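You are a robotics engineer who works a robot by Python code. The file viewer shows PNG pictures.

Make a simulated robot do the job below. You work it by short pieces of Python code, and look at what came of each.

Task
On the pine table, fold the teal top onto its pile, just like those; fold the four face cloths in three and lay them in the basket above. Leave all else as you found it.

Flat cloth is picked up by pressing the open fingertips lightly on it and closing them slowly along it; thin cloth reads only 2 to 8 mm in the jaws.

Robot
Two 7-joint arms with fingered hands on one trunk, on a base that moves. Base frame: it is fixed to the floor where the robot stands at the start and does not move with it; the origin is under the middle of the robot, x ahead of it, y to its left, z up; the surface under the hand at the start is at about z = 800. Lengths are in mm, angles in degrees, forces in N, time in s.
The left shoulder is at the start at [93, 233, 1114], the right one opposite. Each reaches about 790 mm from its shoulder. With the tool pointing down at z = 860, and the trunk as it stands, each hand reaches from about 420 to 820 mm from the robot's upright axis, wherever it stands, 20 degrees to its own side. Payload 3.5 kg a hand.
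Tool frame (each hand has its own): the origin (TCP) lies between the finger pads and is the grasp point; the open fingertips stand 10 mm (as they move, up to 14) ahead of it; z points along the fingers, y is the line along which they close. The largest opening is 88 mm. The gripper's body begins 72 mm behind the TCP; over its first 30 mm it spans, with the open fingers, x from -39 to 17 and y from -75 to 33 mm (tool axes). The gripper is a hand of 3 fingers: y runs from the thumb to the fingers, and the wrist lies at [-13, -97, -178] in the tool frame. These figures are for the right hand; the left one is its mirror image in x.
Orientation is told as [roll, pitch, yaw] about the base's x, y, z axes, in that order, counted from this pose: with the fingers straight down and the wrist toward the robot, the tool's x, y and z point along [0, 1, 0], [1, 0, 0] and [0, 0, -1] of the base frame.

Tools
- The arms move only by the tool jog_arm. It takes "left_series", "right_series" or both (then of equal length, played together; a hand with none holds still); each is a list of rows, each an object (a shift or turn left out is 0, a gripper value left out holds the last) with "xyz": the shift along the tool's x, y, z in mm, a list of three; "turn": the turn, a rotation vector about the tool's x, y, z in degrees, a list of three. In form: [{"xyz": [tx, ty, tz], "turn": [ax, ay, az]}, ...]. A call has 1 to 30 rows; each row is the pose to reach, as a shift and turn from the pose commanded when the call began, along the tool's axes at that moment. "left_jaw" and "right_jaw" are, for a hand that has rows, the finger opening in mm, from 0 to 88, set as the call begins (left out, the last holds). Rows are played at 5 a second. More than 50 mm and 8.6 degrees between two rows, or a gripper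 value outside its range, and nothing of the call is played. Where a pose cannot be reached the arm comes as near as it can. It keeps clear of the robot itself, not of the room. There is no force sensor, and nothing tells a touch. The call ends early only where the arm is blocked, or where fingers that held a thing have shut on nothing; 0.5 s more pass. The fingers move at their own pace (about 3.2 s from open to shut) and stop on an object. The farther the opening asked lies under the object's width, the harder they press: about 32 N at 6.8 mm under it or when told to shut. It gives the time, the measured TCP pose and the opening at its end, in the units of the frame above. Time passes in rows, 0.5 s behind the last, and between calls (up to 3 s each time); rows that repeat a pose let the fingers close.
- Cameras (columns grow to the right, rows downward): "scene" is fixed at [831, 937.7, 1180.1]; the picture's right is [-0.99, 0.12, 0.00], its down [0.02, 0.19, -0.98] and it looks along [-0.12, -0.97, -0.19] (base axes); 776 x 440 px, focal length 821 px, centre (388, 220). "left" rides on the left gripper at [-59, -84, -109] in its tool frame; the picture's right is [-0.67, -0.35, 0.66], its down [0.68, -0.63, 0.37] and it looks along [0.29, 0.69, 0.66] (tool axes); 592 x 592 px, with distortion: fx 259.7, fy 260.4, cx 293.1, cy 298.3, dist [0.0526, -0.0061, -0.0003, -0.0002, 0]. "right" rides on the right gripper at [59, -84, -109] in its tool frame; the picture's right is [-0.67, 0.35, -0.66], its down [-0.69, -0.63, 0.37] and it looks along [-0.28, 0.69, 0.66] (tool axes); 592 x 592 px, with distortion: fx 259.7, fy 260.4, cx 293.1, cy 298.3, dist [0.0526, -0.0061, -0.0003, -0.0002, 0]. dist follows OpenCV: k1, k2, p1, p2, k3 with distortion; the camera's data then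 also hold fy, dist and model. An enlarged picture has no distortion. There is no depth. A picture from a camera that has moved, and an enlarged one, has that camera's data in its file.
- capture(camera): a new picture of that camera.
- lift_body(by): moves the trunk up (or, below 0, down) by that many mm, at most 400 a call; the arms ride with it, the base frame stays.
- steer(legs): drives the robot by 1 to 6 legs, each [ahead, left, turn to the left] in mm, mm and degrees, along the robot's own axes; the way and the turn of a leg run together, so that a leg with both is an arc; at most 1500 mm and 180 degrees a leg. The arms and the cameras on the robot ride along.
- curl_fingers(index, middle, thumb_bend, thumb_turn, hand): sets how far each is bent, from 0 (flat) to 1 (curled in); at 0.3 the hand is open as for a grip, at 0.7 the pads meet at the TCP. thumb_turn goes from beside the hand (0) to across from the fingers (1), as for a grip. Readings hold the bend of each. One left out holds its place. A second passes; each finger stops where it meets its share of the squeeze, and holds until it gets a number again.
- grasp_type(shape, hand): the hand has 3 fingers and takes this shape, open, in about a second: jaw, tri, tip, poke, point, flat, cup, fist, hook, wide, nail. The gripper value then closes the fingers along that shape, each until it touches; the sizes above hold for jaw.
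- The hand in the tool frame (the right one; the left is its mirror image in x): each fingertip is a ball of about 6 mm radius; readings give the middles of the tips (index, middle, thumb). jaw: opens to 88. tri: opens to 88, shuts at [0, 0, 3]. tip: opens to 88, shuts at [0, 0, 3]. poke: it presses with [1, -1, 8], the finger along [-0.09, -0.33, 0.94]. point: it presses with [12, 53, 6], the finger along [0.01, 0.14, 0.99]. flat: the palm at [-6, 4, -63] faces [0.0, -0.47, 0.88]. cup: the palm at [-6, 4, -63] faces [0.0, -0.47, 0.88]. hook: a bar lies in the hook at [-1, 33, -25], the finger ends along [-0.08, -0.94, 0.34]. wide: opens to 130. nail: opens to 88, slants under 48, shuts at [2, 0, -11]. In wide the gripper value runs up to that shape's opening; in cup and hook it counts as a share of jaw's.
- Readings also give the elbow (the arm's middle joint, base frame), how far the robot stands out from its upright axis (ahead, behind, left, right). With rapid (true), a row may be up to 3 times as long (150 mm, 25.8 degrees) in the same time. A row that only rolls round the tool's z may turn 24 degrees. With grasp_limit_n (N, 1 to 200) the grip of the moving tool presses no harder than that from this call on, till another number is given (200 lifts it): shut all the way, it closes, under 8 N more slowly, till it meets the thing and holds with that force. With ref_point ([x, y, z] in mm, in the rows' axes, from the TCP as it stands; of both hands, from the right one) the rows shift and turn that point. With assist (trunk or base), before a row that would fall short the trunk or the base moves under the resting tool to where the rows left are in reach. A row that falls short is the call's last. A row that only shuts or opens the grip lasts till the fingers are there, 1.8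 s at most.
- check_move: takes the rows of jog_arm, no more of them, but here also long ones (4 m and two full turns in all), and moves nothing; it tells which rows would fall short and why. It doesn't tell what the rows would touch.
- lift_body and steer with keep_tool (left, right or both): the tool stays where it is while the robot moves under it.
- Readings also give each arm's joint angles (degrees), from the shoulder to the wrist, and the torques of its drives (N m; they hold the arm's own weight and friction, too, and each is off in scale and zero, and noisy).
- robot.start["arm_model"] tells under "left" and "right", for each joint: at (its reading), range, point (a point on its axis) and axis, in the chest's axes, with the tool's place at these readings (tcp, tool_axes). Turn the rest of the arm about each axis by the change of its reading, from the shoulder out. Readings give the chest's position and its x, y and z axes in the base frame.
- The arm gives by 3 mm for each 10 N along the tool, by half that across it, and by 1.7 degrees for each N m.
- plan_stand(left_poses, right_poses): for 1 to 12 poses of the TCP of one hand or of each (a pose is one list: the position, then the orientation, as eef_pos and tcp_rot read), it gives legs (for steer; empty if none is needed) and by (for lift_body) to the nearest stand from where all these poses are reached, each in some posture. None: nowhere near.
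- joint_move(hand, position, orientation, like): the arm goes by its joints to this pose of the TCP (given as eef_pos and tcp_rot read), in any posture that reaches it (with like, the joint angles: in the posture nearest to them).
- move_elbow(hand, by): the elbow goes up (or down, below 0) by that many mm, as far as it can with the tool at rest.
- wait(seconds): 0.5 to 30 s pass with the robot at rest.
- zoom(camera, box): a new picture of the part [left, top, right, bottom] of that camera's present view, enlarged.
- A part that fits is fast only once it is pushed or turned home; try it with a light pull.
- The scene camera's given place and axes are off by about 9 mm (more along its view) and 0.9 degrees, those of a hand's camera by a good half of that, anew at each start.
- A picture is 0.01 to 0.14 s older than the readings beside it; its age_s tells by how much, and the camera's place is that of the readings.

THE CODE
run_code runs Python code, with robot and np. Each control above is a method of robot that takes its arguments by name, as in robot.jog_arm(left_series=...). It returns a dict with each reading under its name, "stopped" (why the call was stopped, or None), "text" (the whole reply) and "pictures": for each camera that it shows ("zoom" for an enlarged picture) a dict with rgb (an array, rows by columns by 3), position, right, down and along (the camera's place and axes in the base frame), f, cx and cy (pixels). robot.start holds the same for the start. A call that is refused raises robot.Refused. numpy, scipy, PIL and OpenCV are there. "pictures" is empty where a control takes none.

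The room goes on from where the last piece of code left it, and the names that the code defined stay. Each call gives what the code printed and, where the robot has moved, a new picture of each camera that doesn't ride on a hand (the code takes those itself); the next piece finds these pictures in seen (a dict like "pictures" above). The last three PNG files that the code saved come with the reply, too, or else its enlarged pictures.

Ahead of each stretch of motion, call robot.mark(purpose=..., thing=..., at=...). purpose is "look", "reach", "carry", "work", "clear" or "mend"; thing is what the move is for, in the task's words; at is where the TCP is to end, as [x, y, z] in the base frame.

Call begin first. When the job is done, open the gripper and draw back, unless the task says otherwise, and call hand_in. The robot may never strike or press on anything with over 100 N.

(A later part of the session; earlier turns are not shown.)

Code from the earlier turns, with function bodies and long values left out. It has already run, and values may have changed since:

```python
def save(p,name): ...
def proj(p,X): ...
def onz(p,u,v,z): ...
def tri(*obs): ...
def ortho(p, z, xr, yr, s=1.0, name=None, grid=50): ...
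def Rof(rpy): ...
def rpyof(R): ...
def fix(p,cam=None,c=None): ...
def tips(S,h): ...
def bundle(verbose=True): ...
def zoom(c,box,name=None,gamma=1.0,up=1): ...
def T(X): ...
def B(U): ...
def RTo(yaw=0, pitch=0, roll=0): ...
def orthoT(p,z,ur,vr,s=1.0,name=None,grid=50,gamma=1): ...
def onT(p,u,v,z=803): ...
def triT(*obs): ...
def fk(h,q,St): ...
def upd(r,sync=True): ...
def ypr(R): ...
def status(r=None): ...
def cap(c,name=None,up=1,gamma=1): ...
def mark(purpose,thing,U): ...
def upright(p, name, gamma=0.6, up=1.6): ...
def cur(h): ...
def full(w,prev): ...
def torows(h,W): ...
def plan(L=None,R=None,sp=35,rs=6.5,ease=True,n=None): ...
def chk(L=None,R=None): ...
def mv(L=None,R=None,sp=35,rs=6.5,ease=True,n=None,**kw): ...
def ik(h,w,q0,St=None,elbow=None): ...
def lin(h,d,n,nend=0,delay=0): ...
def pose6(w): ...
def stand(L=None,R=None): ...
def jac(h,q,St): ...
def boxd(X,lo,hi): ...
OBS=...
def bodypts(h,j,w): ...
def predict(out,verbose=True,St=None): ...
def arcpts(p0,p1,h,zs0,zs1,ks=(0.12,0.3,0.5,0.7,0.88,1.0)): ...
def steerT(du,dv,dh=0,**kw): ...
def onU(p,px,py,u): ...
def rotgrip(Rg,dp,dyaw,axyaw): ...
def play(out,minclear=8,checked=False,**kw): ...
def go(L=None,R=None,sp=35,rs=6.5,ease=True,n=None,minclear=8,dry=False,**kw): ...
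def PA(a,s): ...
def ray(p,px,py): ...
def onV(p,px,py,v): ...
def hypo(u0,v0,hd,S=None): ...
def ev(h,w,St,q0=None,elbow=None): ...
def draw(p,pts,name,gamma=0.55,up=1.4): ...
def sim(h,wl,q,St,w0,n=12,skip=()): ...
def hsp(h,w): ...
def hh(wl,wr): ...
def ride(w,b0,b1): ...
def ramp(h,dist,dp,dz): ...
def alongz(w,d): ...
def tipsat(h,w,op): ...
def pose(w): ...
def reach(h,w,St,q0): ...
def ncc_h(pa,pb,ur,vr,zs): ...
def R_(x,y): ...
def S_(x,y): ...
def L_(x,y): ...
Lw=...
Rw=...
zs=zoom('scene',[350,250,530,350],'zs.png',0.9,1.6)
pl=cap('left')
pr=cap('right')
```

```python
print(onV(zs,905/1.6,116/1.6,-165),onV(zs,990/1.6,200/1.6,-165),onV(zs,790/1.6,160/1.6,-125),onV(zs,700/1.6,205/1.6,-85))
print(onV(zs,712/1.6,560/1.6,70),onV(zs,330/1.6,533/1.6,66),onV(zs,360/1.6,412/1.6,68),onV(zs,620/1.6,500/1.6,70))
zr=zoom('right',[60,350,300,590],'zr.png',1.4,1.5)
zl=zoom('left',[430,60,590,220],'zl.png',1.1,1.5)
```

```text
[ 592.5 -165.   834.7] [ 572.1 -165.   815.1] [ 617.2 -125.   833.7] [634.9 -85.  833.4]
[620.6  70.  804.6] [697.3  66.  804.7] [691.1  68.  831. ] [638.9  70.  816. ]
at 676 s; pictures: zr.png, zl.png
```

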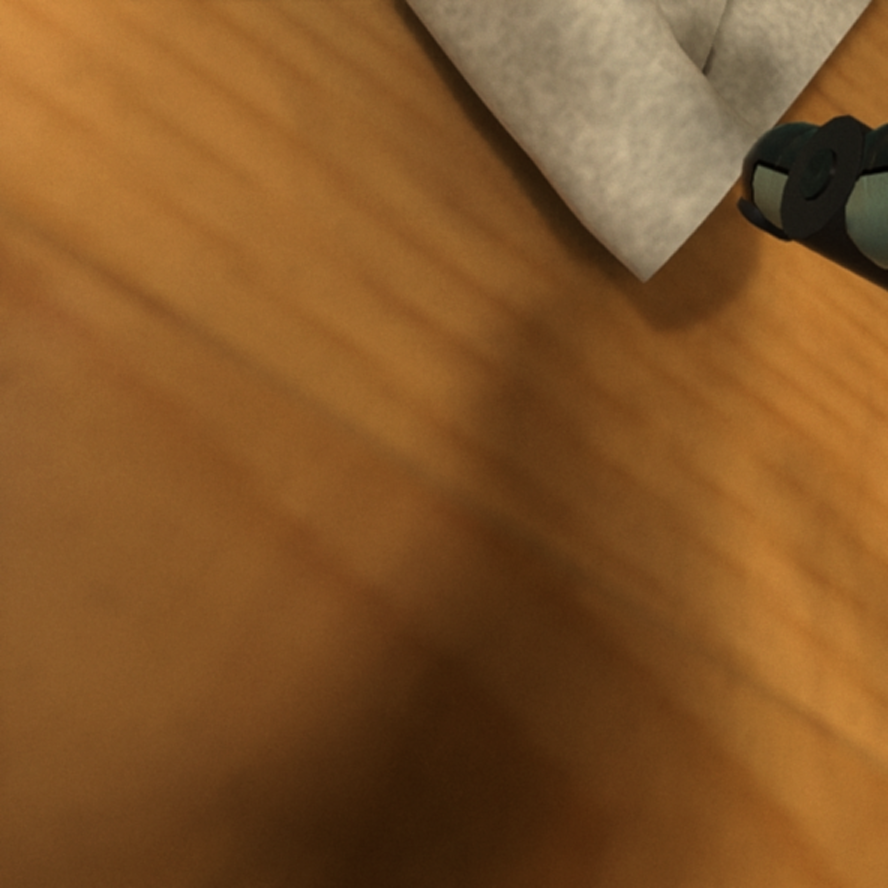

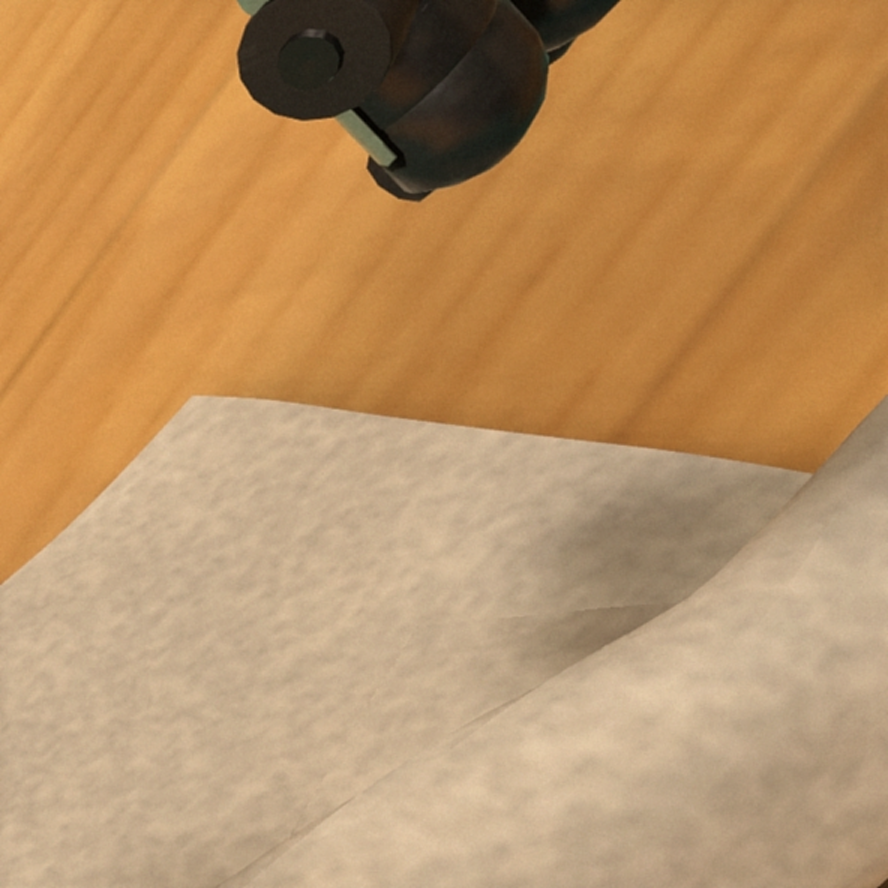

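```python
GL=(634,33,813,-15,10,0);GR=(590,-143,817,-3,22,0)
print(hh(GL,GR))
mark('reach','grey face cloth',GL[:3])
go(L=[(632,34,845,-15,9,0),GL],R=[(588,-143,850,-3,18,0),GR],sp=[22,12],lj=40,rj=35,quiet=True)
play({'left':lin('left',[4,-1,-2.5,0,14],7,3),'right':lin('right',[3,0,-4,0,3],7,3)},lj=0,rj=0,lim=18,quiet=True)
mark('carry','grey face cloth',(930,-210,1210))
go(L=[(640,33,850,-14,22,0),(660,30,920,-12,20,0),(690,25,1000,-12,22,0)],R=[(605,-144,850,0,24,0),(645,-151,920,8,20,0),(690,-158,1000,12,22,0)],sp=22)
zs=zoom('scene',[330,140,530,330],'zs.png',0.9,1.6)
pl=cap('left','l.png',1.5,0.9);pr=cap('right','r.png',1.5,0.9)
```

```text
(53, 17, 17, 'shelf', 294)
left clear {'table': 63, 'pink': 64} end elbow [393. 338. 969.] q [ 39  42 -56 116  32 -80  84] lim 21 err 0
right clear {'table': 64, 'rust': 105} end elbow [ 420. -433.  976.] q [  47   37  -78  121   23 -114  131] lim 15 err 0
left clear {'table': 70, 'pink': 63} end elbow [ 448.  318. 1016.] q [  52   40  -40  122   48 -100   85] lim 20 err 0
right clear {'rail': 89, 'table': 68, 'rust': 109} end elbow [ 466. -481. 1135.] q [ 73  57 -66 124  49 -85 104] lim 16 err 0
t 682.4 stopped None base [162.  -64.2] -0.7 chest [ 175.5  -62.1 1165.7] bow 7.1 travel [-242.0, 213.0] out [560.0, 250.0, 450.0, 480.0]
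  left [ 689.7   24.5 1000. ] [-11.8  22.    0. ] w 0.0 elbow [ 450.1  319.2 1018. ] q [  52   40  -40  124   48 -101   87]
  right [ 690.5 -158.1  999.7] [12.1 22.2  0.1] w 0.0 elbow [ 467.8 -482.2 1131. ] q [ 72  57 -65 125  49 -87 104]
at 684 s; pictures: scene, zs.png, l.png, r.png
```

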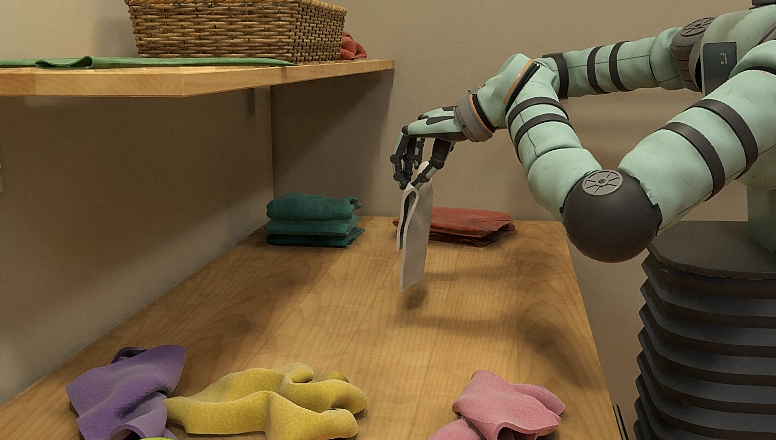

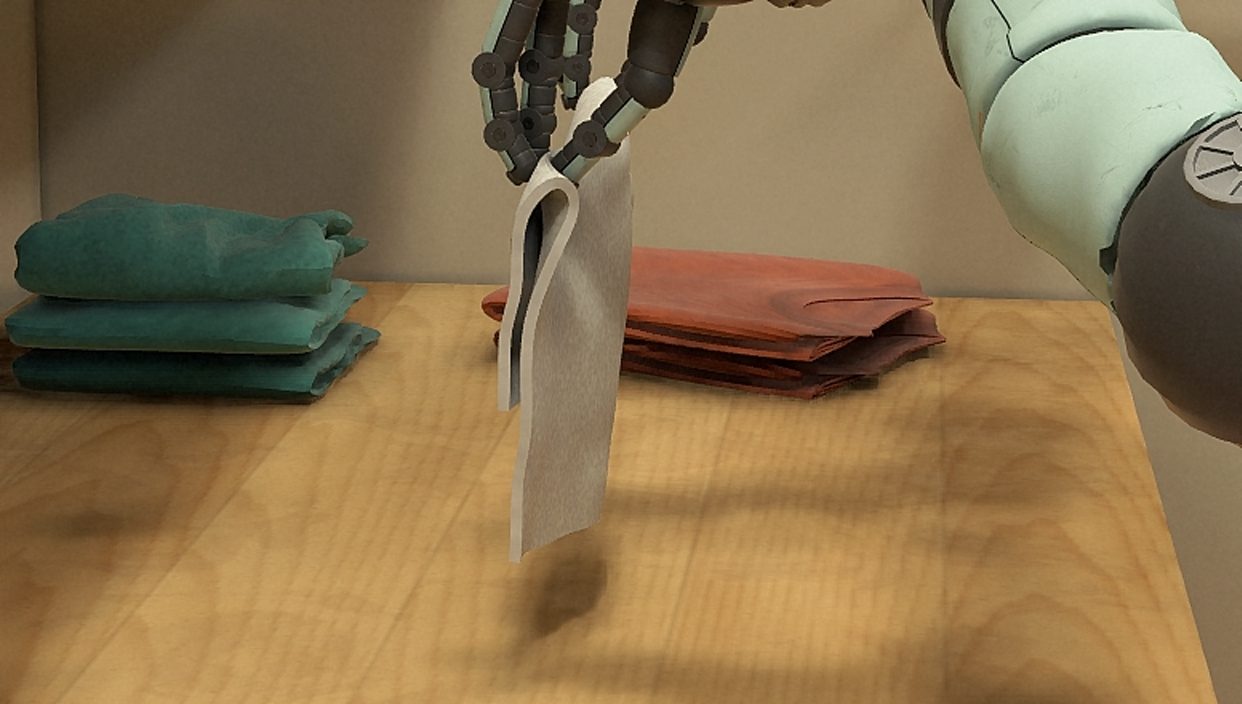

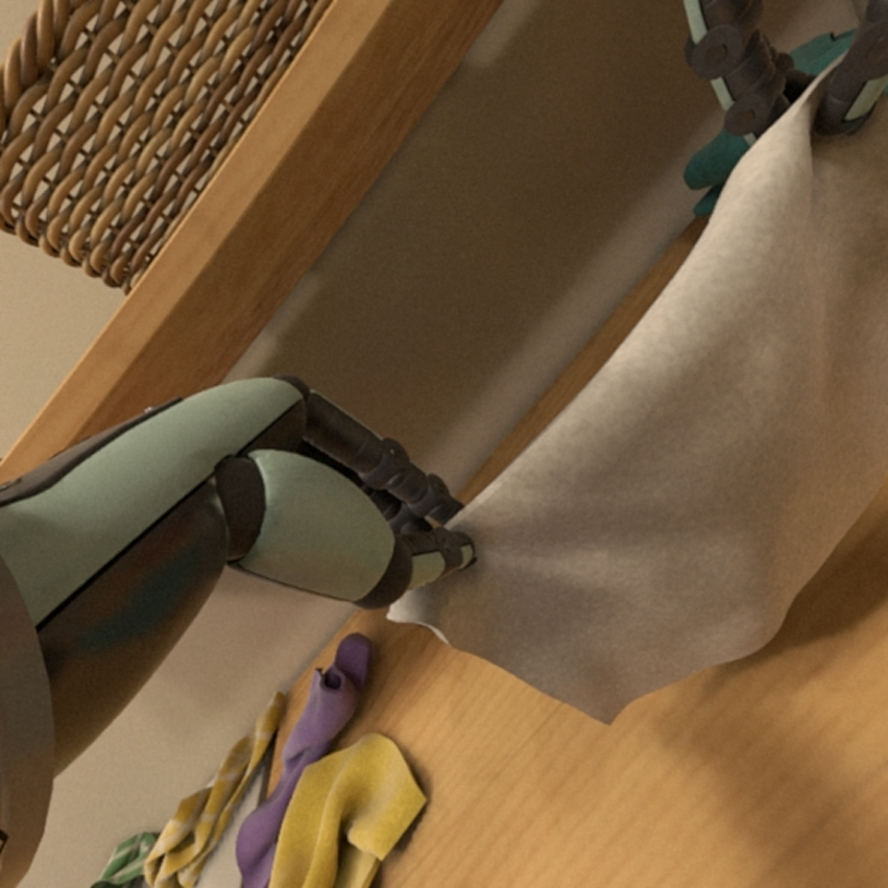

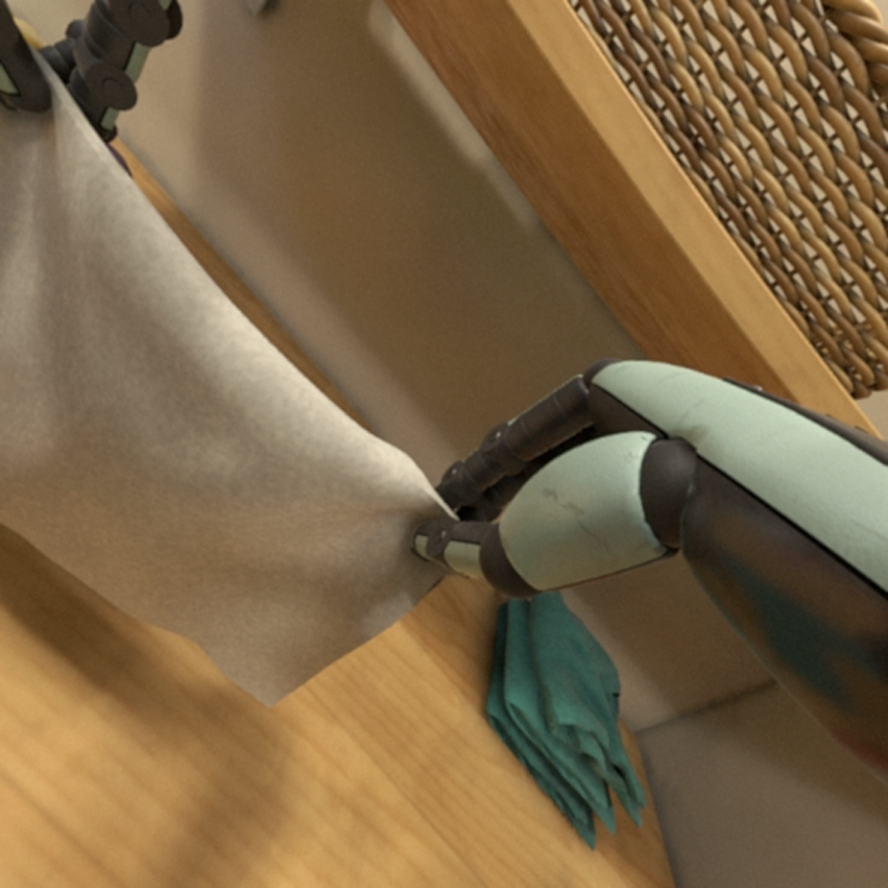

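```python
import time, datetime, inspect
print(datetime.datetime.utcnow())
status()
zs=zoom('scene',[250,230,520,440],'zs',gamma=0.7,up=1.2)
pl=cap('left','pl',1.5,0.7)
pr=cap('right','pr',1.5,0.7)
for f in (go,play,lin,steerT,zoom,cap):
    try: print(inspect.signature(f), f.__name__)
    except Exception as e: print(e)
```

```text
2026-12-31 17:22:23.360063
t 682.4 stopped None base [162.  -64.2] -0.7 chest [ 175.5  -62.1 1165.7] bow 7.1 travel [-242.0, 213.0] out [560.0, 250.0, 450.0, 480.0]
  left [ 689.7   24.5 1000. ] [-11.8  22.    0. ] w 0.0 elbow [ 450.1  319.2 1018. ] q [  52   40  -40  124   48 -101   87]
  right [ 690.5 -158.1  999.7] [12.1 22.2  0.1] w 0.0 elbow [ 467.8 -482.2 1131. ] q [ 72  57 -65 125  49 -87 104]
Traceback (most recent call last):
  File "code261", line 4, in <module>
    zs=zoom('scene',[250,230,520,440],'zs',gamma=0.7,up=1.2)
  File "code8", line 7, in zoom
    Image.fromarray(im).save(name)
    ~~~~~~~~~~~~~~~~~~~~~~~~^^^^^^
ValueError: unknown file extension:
at 684 s; pictures: 1161_zoom.png
```

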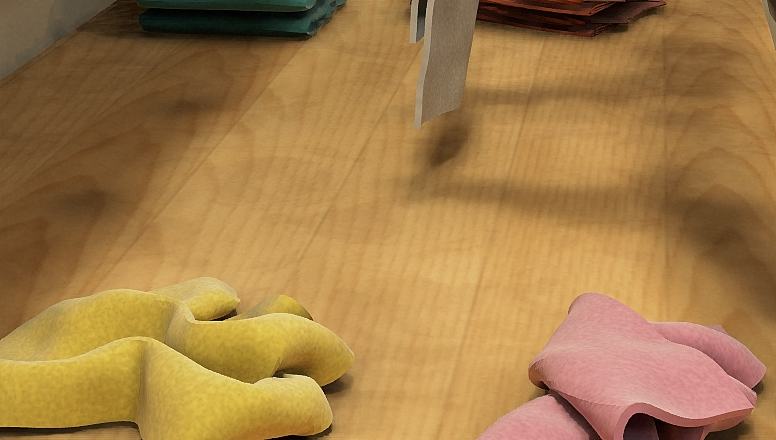

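```python
zs=zoom('scene',[330,120,480,290],'zs.png',gamma=0.7,up=1.5)
pl=cap('left','pl.png',1.5,0.7)
pr=cap('right','pr.png',1.5,0.7)
print(zs['rgb'].shape)
```

```text
(440, 776, 3)
at 684 s; pictures: zs.png, pl.png, pr.png
```

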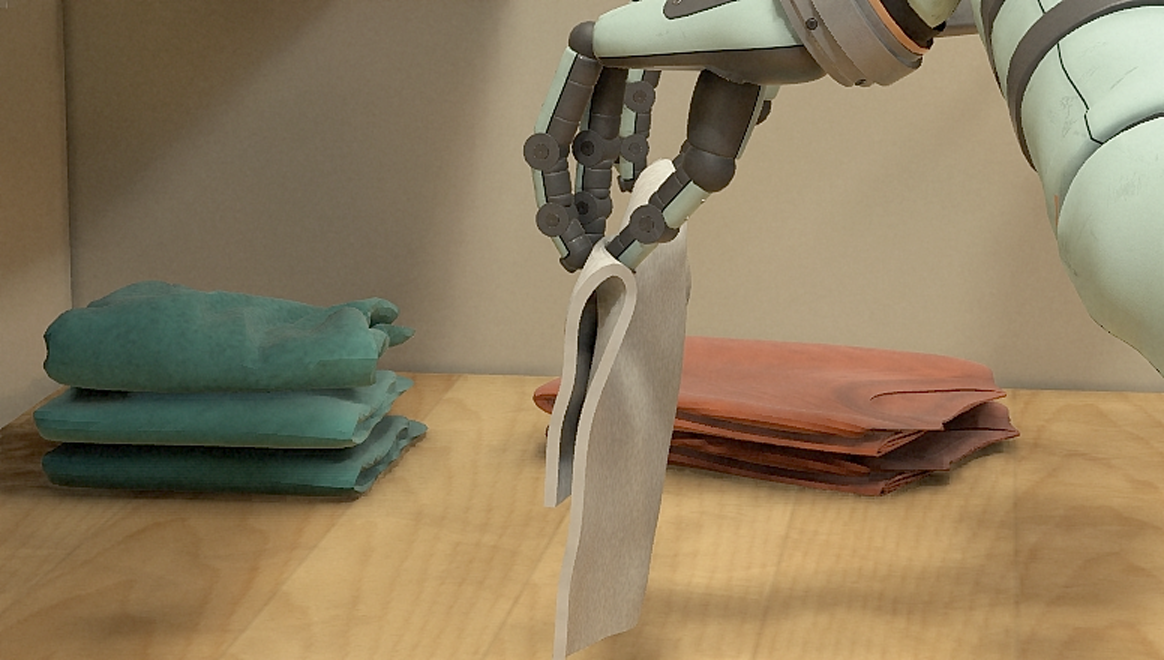

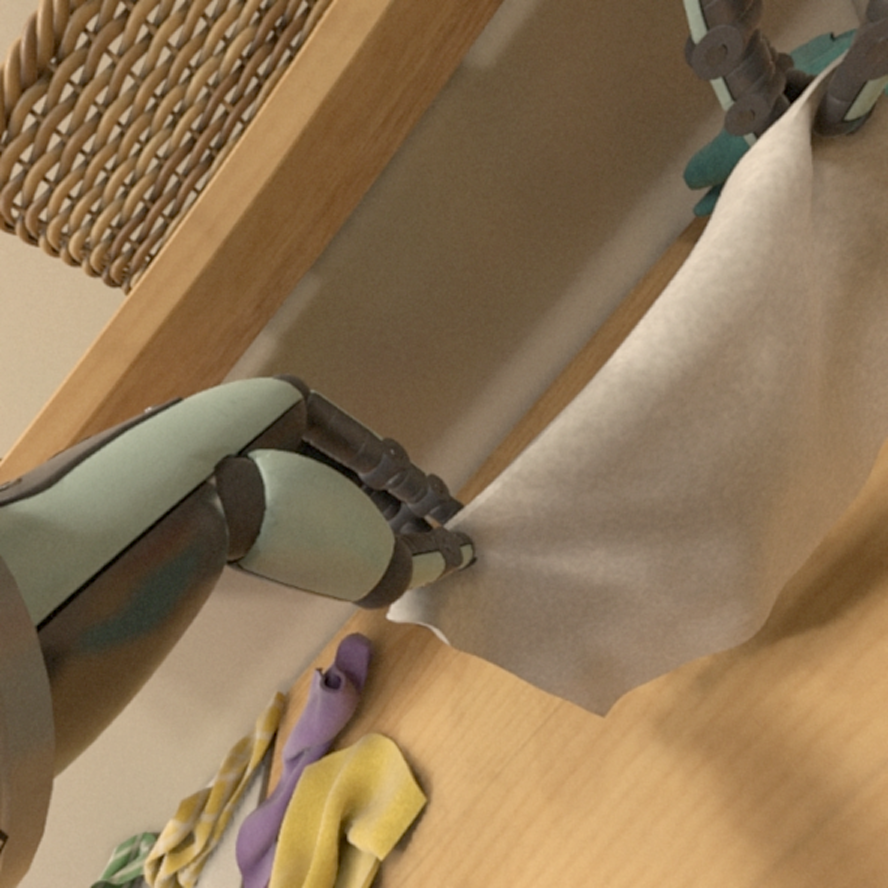

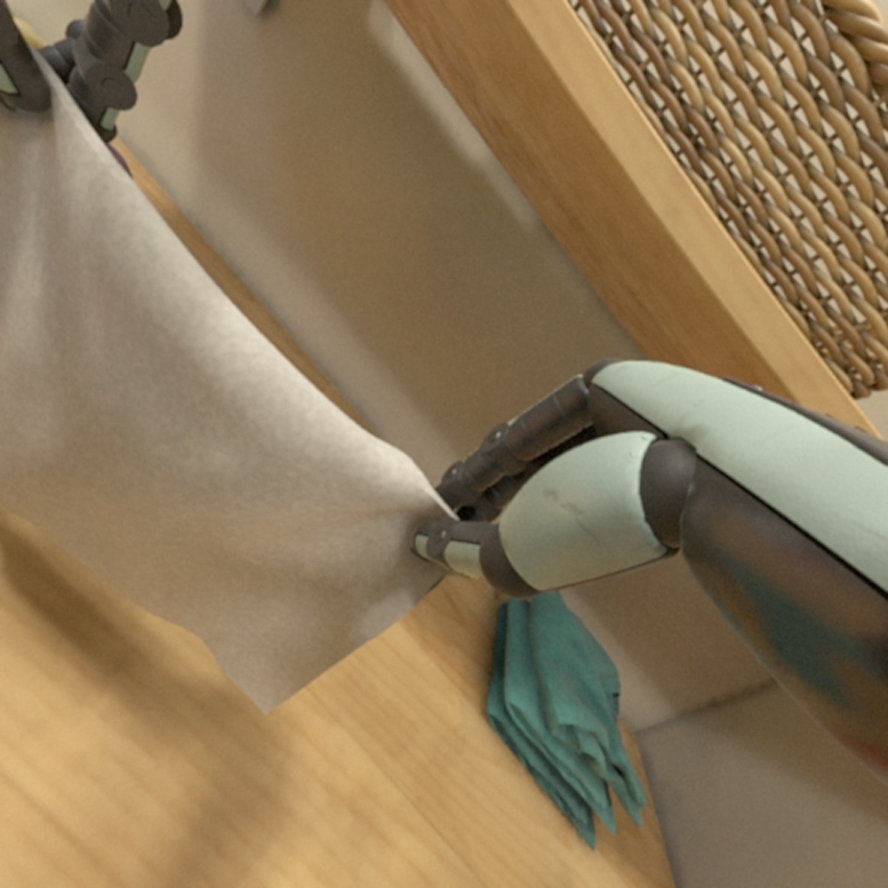

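```python
A=triT((zs,560/1.5,658/1.5),(pl,604/1.5,716/1.5)); print('left bottom',A)
Bq=triT((zs,636/1.5,625/1.5),(pr,267/1.5,712/1.5)); print('right bottom',Bq)
for nm,(x,y) in dict(apex=(606,266),flap=(550,505),bot=(560,658)).items():
    print(nm,onV(zs,x/1.5,y/1.5,58).round(0))
print('right top',onV(zs,660/1.5,160/1.5,-158).round(0))
zs2=zoom('scene',[360,140,450,280],'zs2.png',gamma=0.6,up=1.8)
```

```text
left bottom (array([695.3,  57.5, 854.2]), [1.5, 1.5])
right bottom (array([ 708.6, -199.1,  801.7]), [12.8, 12.8])
apex [681.  58. 996.]
flap [700.  58. 911.]
bot [696.  58. 855.]
right top [ 685. -158. 1005.]
at 684 s; pictures: zs2.png
```

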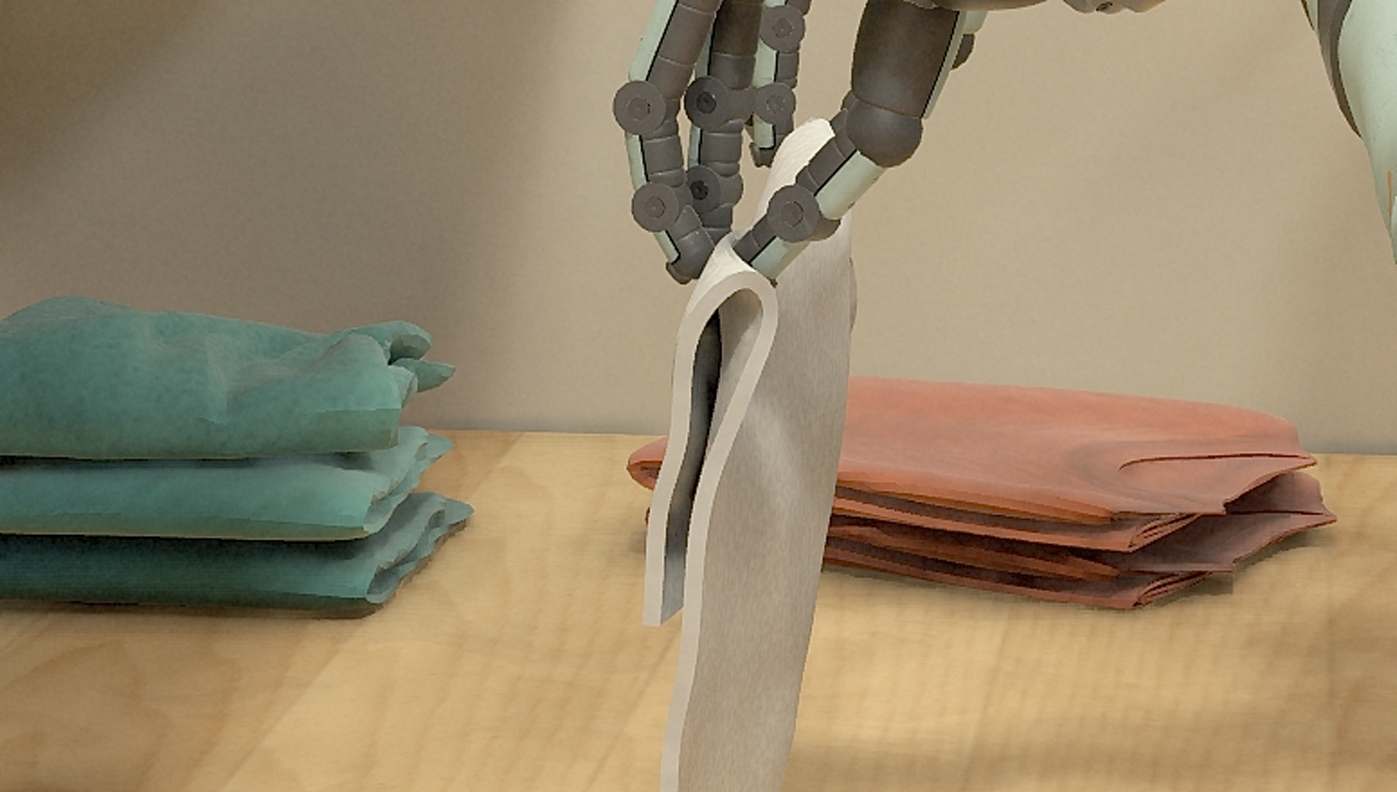

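```python
for u in (690,700,710):
    print(u,'right corner',onU(pr,267/1.5,712/1.5,u).round(0),'left corner',onU(pl,604/1.5,716/1.5,u).round(0))
print(triT((zs,636/1.5,625/1.5),(pl,750/1.5,640/1.5)))
for (x,y) in [(205,640),(150,610),(60,550),(0,510)]:
    print(onU(pr,x/1.5,y/1.5,680).round(0),onU(pr,x/1.5,y/1.5,695).round(0))
for (x,y) in [(630,695),(750,640),(800,570),(880,470)]:
    print(onU(pl,x/1.5,y/1.5,680).round(0),onU(pl,x/1.5,y/1.5,695).round(0))
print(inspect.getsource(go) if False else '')
print(OBS)
```

```text
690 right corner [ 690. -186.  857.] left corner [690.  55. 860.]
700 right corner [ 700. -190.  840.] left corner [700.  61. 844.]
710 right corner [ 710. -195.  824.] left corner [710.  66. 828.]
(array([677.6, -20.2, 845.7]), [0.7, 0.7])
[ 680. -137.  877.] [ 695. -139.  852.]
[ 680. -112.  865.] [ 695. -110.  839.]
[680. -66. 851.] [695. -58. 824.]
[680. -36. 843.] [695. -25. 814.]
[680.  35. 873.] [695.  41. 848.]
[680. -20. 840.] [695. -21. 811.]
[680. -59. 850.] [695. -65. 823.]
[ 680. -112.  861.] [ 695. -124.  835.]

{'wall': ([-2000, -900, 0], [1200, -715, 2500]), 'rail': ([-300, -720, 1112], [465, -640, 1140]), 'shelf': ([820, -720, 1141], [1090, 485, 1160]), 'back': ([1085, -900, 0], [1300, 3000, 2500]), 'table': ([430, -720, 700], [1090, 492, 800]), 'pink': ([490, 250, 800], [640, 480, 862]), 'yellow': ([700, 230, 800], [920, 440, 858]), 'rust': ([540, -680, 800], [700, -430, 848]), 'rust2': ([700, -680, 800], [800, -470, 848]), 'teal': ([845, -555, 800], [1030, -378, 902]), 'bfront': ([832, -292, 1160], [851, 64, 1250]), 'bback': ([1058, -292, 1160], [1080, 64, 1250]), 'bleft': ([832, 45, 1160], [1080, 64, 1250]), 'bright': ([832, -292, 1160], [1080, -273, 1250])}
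at 684 s; pictures: none, as the robot has not moved
```

```python
def both(path,vl,vr,yl=-12,yr=12):
    return [(u,vl,z,yl,p,0) for u,z,p in path],[(u,vr,z,yr,p,0) for u,z,p in path]
rise=[(715,1150,36),(745,1330,50),(775,1435,55)]
L,R=both(rise,25,-158)
go(L=L,R=R,sp=45,dry=True)
print(cur('left'),cur('right'))
```

```text
left clear {'shelf': 100, 'pink': 98, 'bfront': 107, 'bleft': 108} end elbow [ 521.  253. 1237.] q [ 97  40 -24  91  53 -88  65] lim 19 err 0
right clear {'rail': 86, 'shelf': 100, 'bfront': 107} end elbow [ 480. -428. 1296.] q [108  55 -48  92  60 -74  76] lim 18 err 0
[ 690.   25. 1000.  -12.   22.    0.] [ 690. -158. 1000.   12.   22.   -0.]
at 684 s; pictures: scene
```

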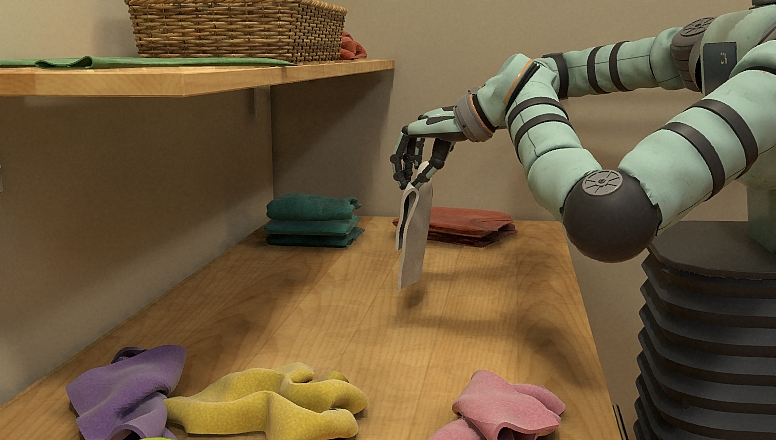

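```python
mark('carry','grey face cloth to the basket',[935,-111,1205])
rise=[(715,1150,36),(745,1325,50),(775,1422,55)]
L,R=both(rise,25,-158)
go(L=L,R=R,sp=45)
steerT(12,-45,0.7)
status()
print(cur('left'),cur('right'))
```

```text
left clear {'shelf': 100, 'pink': 99, 'bfront': 106, 'bleft': 108} end elbow [ 521.  257. 1227.] q [ 95  40 -24  93  52 -88  66] lim 19 err 0
right clear {'rail': 86, 'shelf': 100, 'bfront': 106} end elbow [ 480. -432. 1290.] q [106  56 -48  94  59 -74  77] lim 18 err 0
t 687.1 stopped None base [162.  -64.2] -0.7 chest [ 175.9  -61.9 1165.5] bow 7.1 travel [-242.0, 213.0] out [630.0, 250.0, 390.0, 450.0]
  left [ 775.    24.4 1422.5] [-12.   54.9   0. ] w 0.0 elbow [ 521.   256.6 1229. ] q [ 96  40 -24  94  53 -89  66]
  right [ 774.4 -158.8 1421.9] [11.8 55.   0.5] w 0.0 elbow [ 478.7 -434.7 1291. ] q [106  56 -48  95  59 -75  78]
t 688.6 stopped None base [ 177.  -108.8] 0.3 chest [ 189.6 -110.5 1165.5] bow 7.2 travel [-242.0, 213.0] out [630.0, 260.0, 390.0, 450.0]
  left [ 788.   -18.7 1421.4] [-11.6  54.9   0.3] w 0.0 elbow [ 530.   215.5 1228. ] q [ 96  40 -24  94  52 -89  66]
  right [ 790.1 -201.8 1420.8] [12.3 55.   0.5] w 0.0 elbow [ 495.1 -475.8 1291. ] q [107  56 -48  95  59 -75  78]
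t 688.6 stopped None base [ 177.  -108.8] 0.3 chest [ 189.6 -110.5 1165.5] bow 7.2 travel [-242.0, 213.0] out [630.0, 260.0, 390.0, 450.0]
  left [ 788.   -18.7 1421.4] [-11.6  54.9   0.3] w 0.0 elbow [ 530.   215.5 1228. ] q [ 96  40 -24  94  52 -89  66]
  right [ 790.1 -201.8 1420.8] [12.3 55.   0.5] w 0.0 elbow [ 495.1 -475.8 1291. ] q [107  56 -48  95  59 -75  78]
[ 7.87957651e+02 -1.86587802e+01  1.42140000e+03 -1.16000000e+01
  5.49000000e+01  3.00000000e-01] [ 7.90053034e+02 -2.01816907e+02  1.42080000e+03  1.23000000e+01
  5.50000000e+01  5.00000000e-01]
at 689 s; pictures: scene
```

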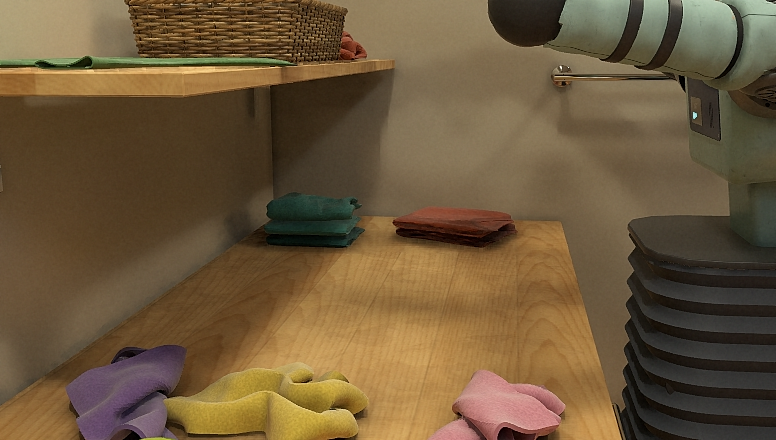

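```python
np.set_printoptions(suppress=True,precision=1)
inn=[(870,1423,56),(932,1402,54),(960,1342,46)]
fold=[(954,1324,44),(934,1303,38),(902,1277,30),(875,1260,24),(894,1246,20),(918,1229,19),(936,1209,19),(940,1204,19)]
L,R=both(inn+fold,-24,-207)
go(L=L,R=R,sp=20,rs=4,minclear=6,dry=True)
```

```text
left clear {'shelf': 95, 'back': 116, 'bfront': 9, 'bback': 92, 'bleft': 23} end elbow [ 544.  106. 1235.] q [103  21 -32  30  64 -71  32] lim 27 err 0
right clear {'shelf': 95, 'back': 116, 'bfront': 9, 'bback': 92, 'bright': 21} end elbow [ 545. -354. 1248.] q [105  30 -55  36  82 -66  36] lim 33 err 0
at 691 s; pictures: scene
```

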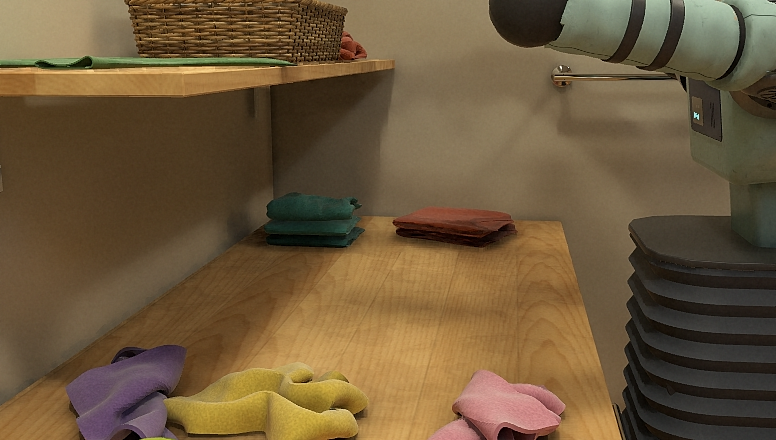

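```python
L,R=both(inn+fold[:1],-24,-207)
go(L=L,R=R,sp=25,rs=4,minclear=6)
pl=cap('left','pl.png',1.5,0.7)
pr=cap('right','pr.png',1.5,0.7)
```

```text
left clear {'bfront': 74, 'bleft': 85} end elbow [ 543.  135. 1241.] q [102  27 -33  43  49 -53  37] lim 35 err 0
right clear {'bfront': 74, 'bright': 85} end elbow [ 538. -384. 1266.] q [106  36 -55  47  62 -47  45] lim 39 err 0
t 694.6 stopped None base [ 176.9 -108.5] 0.3 chest [ 189.3 -106.7 1165.3] bow 7.2 travel [-242.0, 213.0] out [790.0, 260.0, 320.0, 360.0]
  left [ 952.5  -19.4 1324.4] [-11.4  44.1  -0.5] w 0.0 elbow [ 540.8  141.7 1237. ] q [101  27 -30  46  48 -56  38]
  right [ 951.9 -203.  1325.6] [12.2 44.2  0.1] w 0.0 elbow [ 535.  -386.2 1267.1] q [106  38 -54  49  62 -48  46]
at 695 s; pictures: scene, pl.png, pr.png
```

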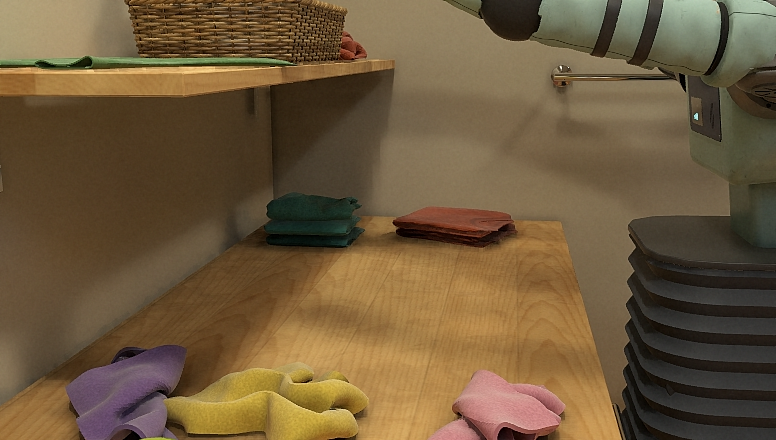

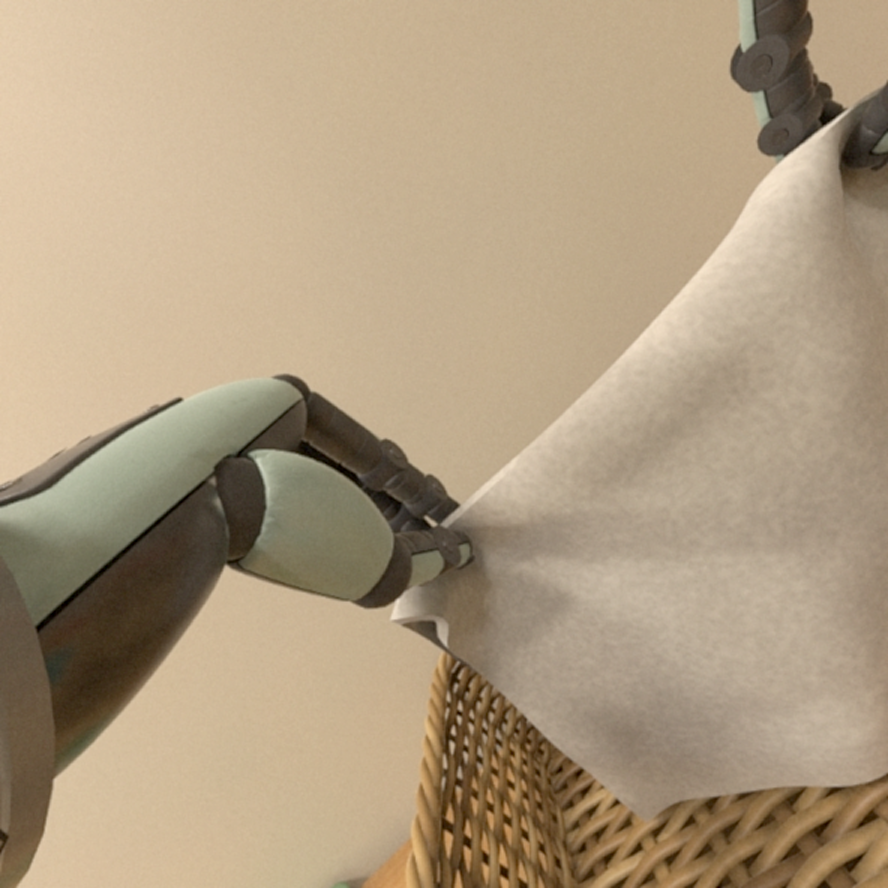

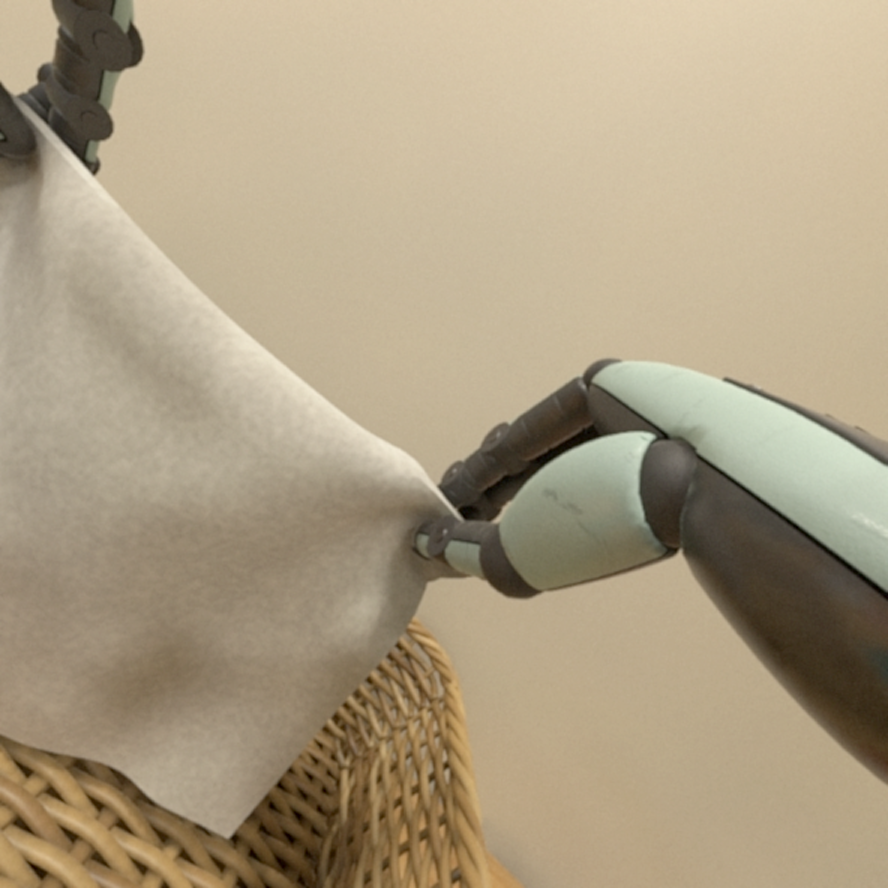

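```python
print(onT(pl,650/1.5,820/1.5,1179),onT(pr,230/1.5,838/1.5,1174))
print(onT(pl,880/1.5,780/1.5,1170),onT(pr,5/1.5,738/1.5,1170))
print(cur('left'),cur('right'))
```

```text
[ 968.6    7.1 1179. ] [ 968.7 -234.7 1174. ]
[ 942.2  -66.3 1170. ] [ 951.1 -147.9 1170. ]
[ 954.  -24. 1324.  -12.   44.    0.] [ 954. -207. 1324.   12.   44.   -0.]
at 695 s; pictures: none, as the robot has not moved
```

```python
mark('work','fold the grey face cloth in three in the basket',[940,-113,1204])
L,R=both(fold[1:4],-24,-207)
go(L=L,R=R,sp=14,rs=4,minclear=6)
pl=cap('left','pl.png',1.5,0.7)
pr=cap('right','pr.png',1.5,0.7)
```

```text
left clear {'bfront': 57, 'bleft': 74} end elbow [ 545.  165. 1206.] q [ 95  29 -28  64  65 -91  53] lim 42 err 0
right clear {'bfront': 57, 'bright': 72} end elbow [ 528. -427. 1260.] q [103  45 -55  68  80 -76  58] lim 47 err 0
t 698.0 stopped None base [ 176.9 -108.5] 0.3 chest [ 189.2 -106.6 1165.2] bow 7.2 travel [-242.0, 213.0] out [720.0, 260.0, 360.0, 400.0]
  left [ 872.7  -19.8 1260.2] [-11.9  24.1  -0.2] w 0.0 elbow [ 542.   175.2 1209. ] q [ 95  32 -30  67  67 -91  55]
  right [ 872.9 -202.6 1261.1] [12.  24.  -0.1] w 0.0 elbow [ 526.4 -426.9 1261. ] q [103  45 -54  69  80 -78  60]
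at 698 s; pictures: scene, pl.png, pr.png
```

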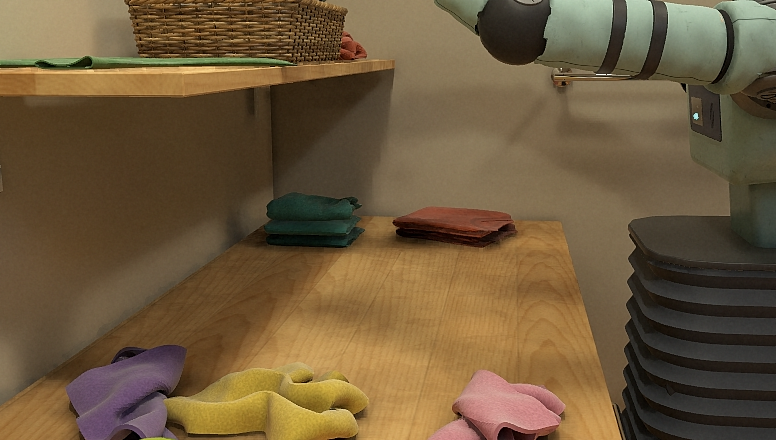

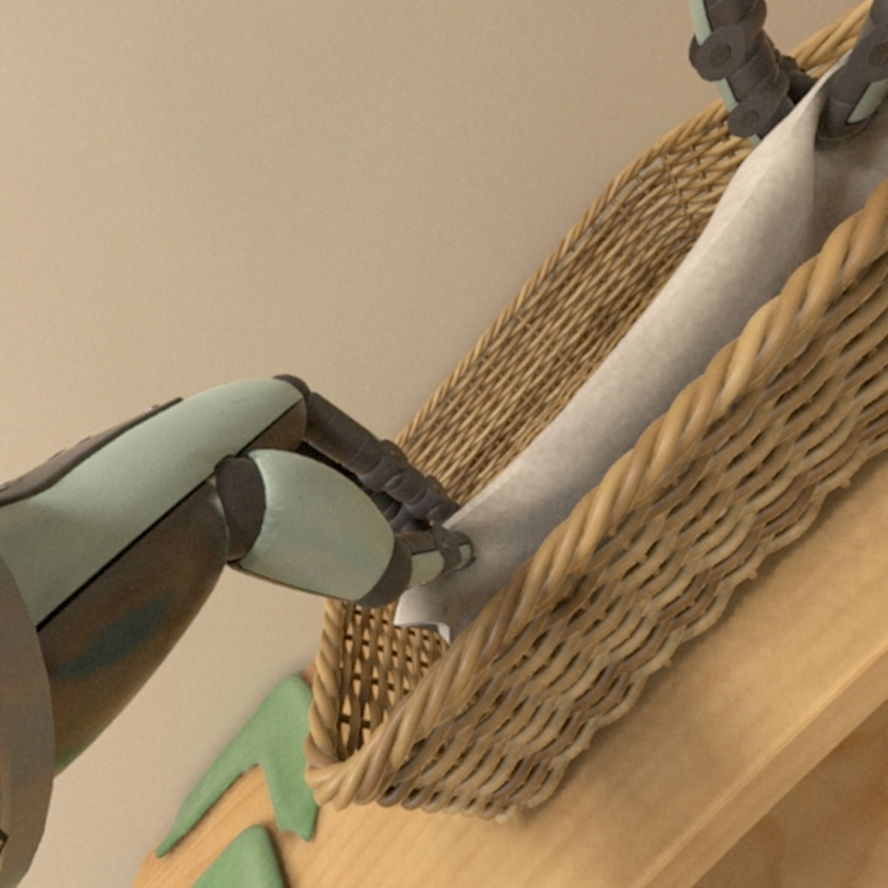

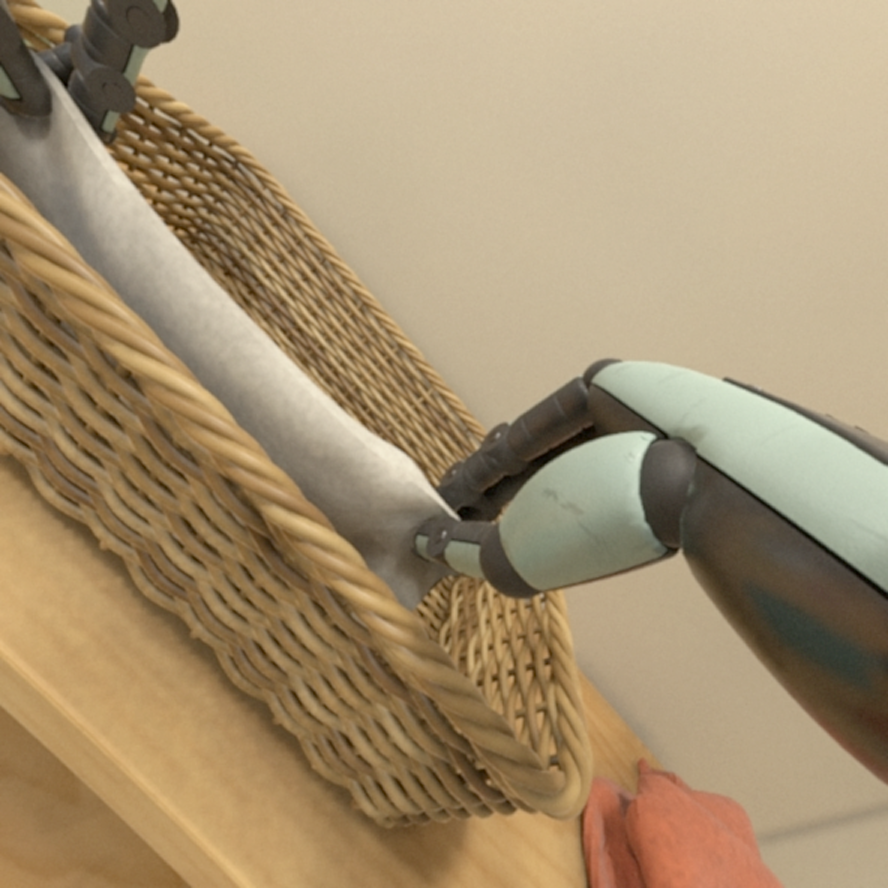

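```python
L,R=both(fold[4:7],-24,-207)
go(L=L,R=R,sp=12,rs=4,minclear=6)
pl=cap('left','pl.png',1.5,0.7)
pr=cap('right','pr.png',1.5,0.7)
```

```text
left clear {'shelf': 100, 'bfront': 14, 'bback': 97, 'bleft': 27} end elbow [ 543.  109. 1235.] q [103  21 -32  31  64 -72  33] lim 29 err 0
right clear {'shelf': 100, 'bfront': 14, 'bback': 97, 'bright': 25} end elbow [ 544. -357. 1248.] q [104  31 -54  38  82 -67  38] lim 36 err 0
t 700.1 stopped None base [ 176.9 -108.5] 0.3 chest [ 189.7 -106.5 1165.2] bow 7.2 travel [-242.0, 213.0] out [790.0, 260.0, 300.0, 330.0]
  left [ 935.2  -20.  1209.6] [-12.2  19.1   0.1] w 0.0 elbow [ 542.4  120.4 1230. ] q [101  23 -31  36  64 -75  36]
  right [ 934.4 -202.6 1210.1] [12.1 19.2 -0.1] w 0.0 elbow [ 542.  -362.6 1248. ] q [104  32 -54  42  81 -69  40]
at 700 s; pictures: scene, pl.png, pr.png
```

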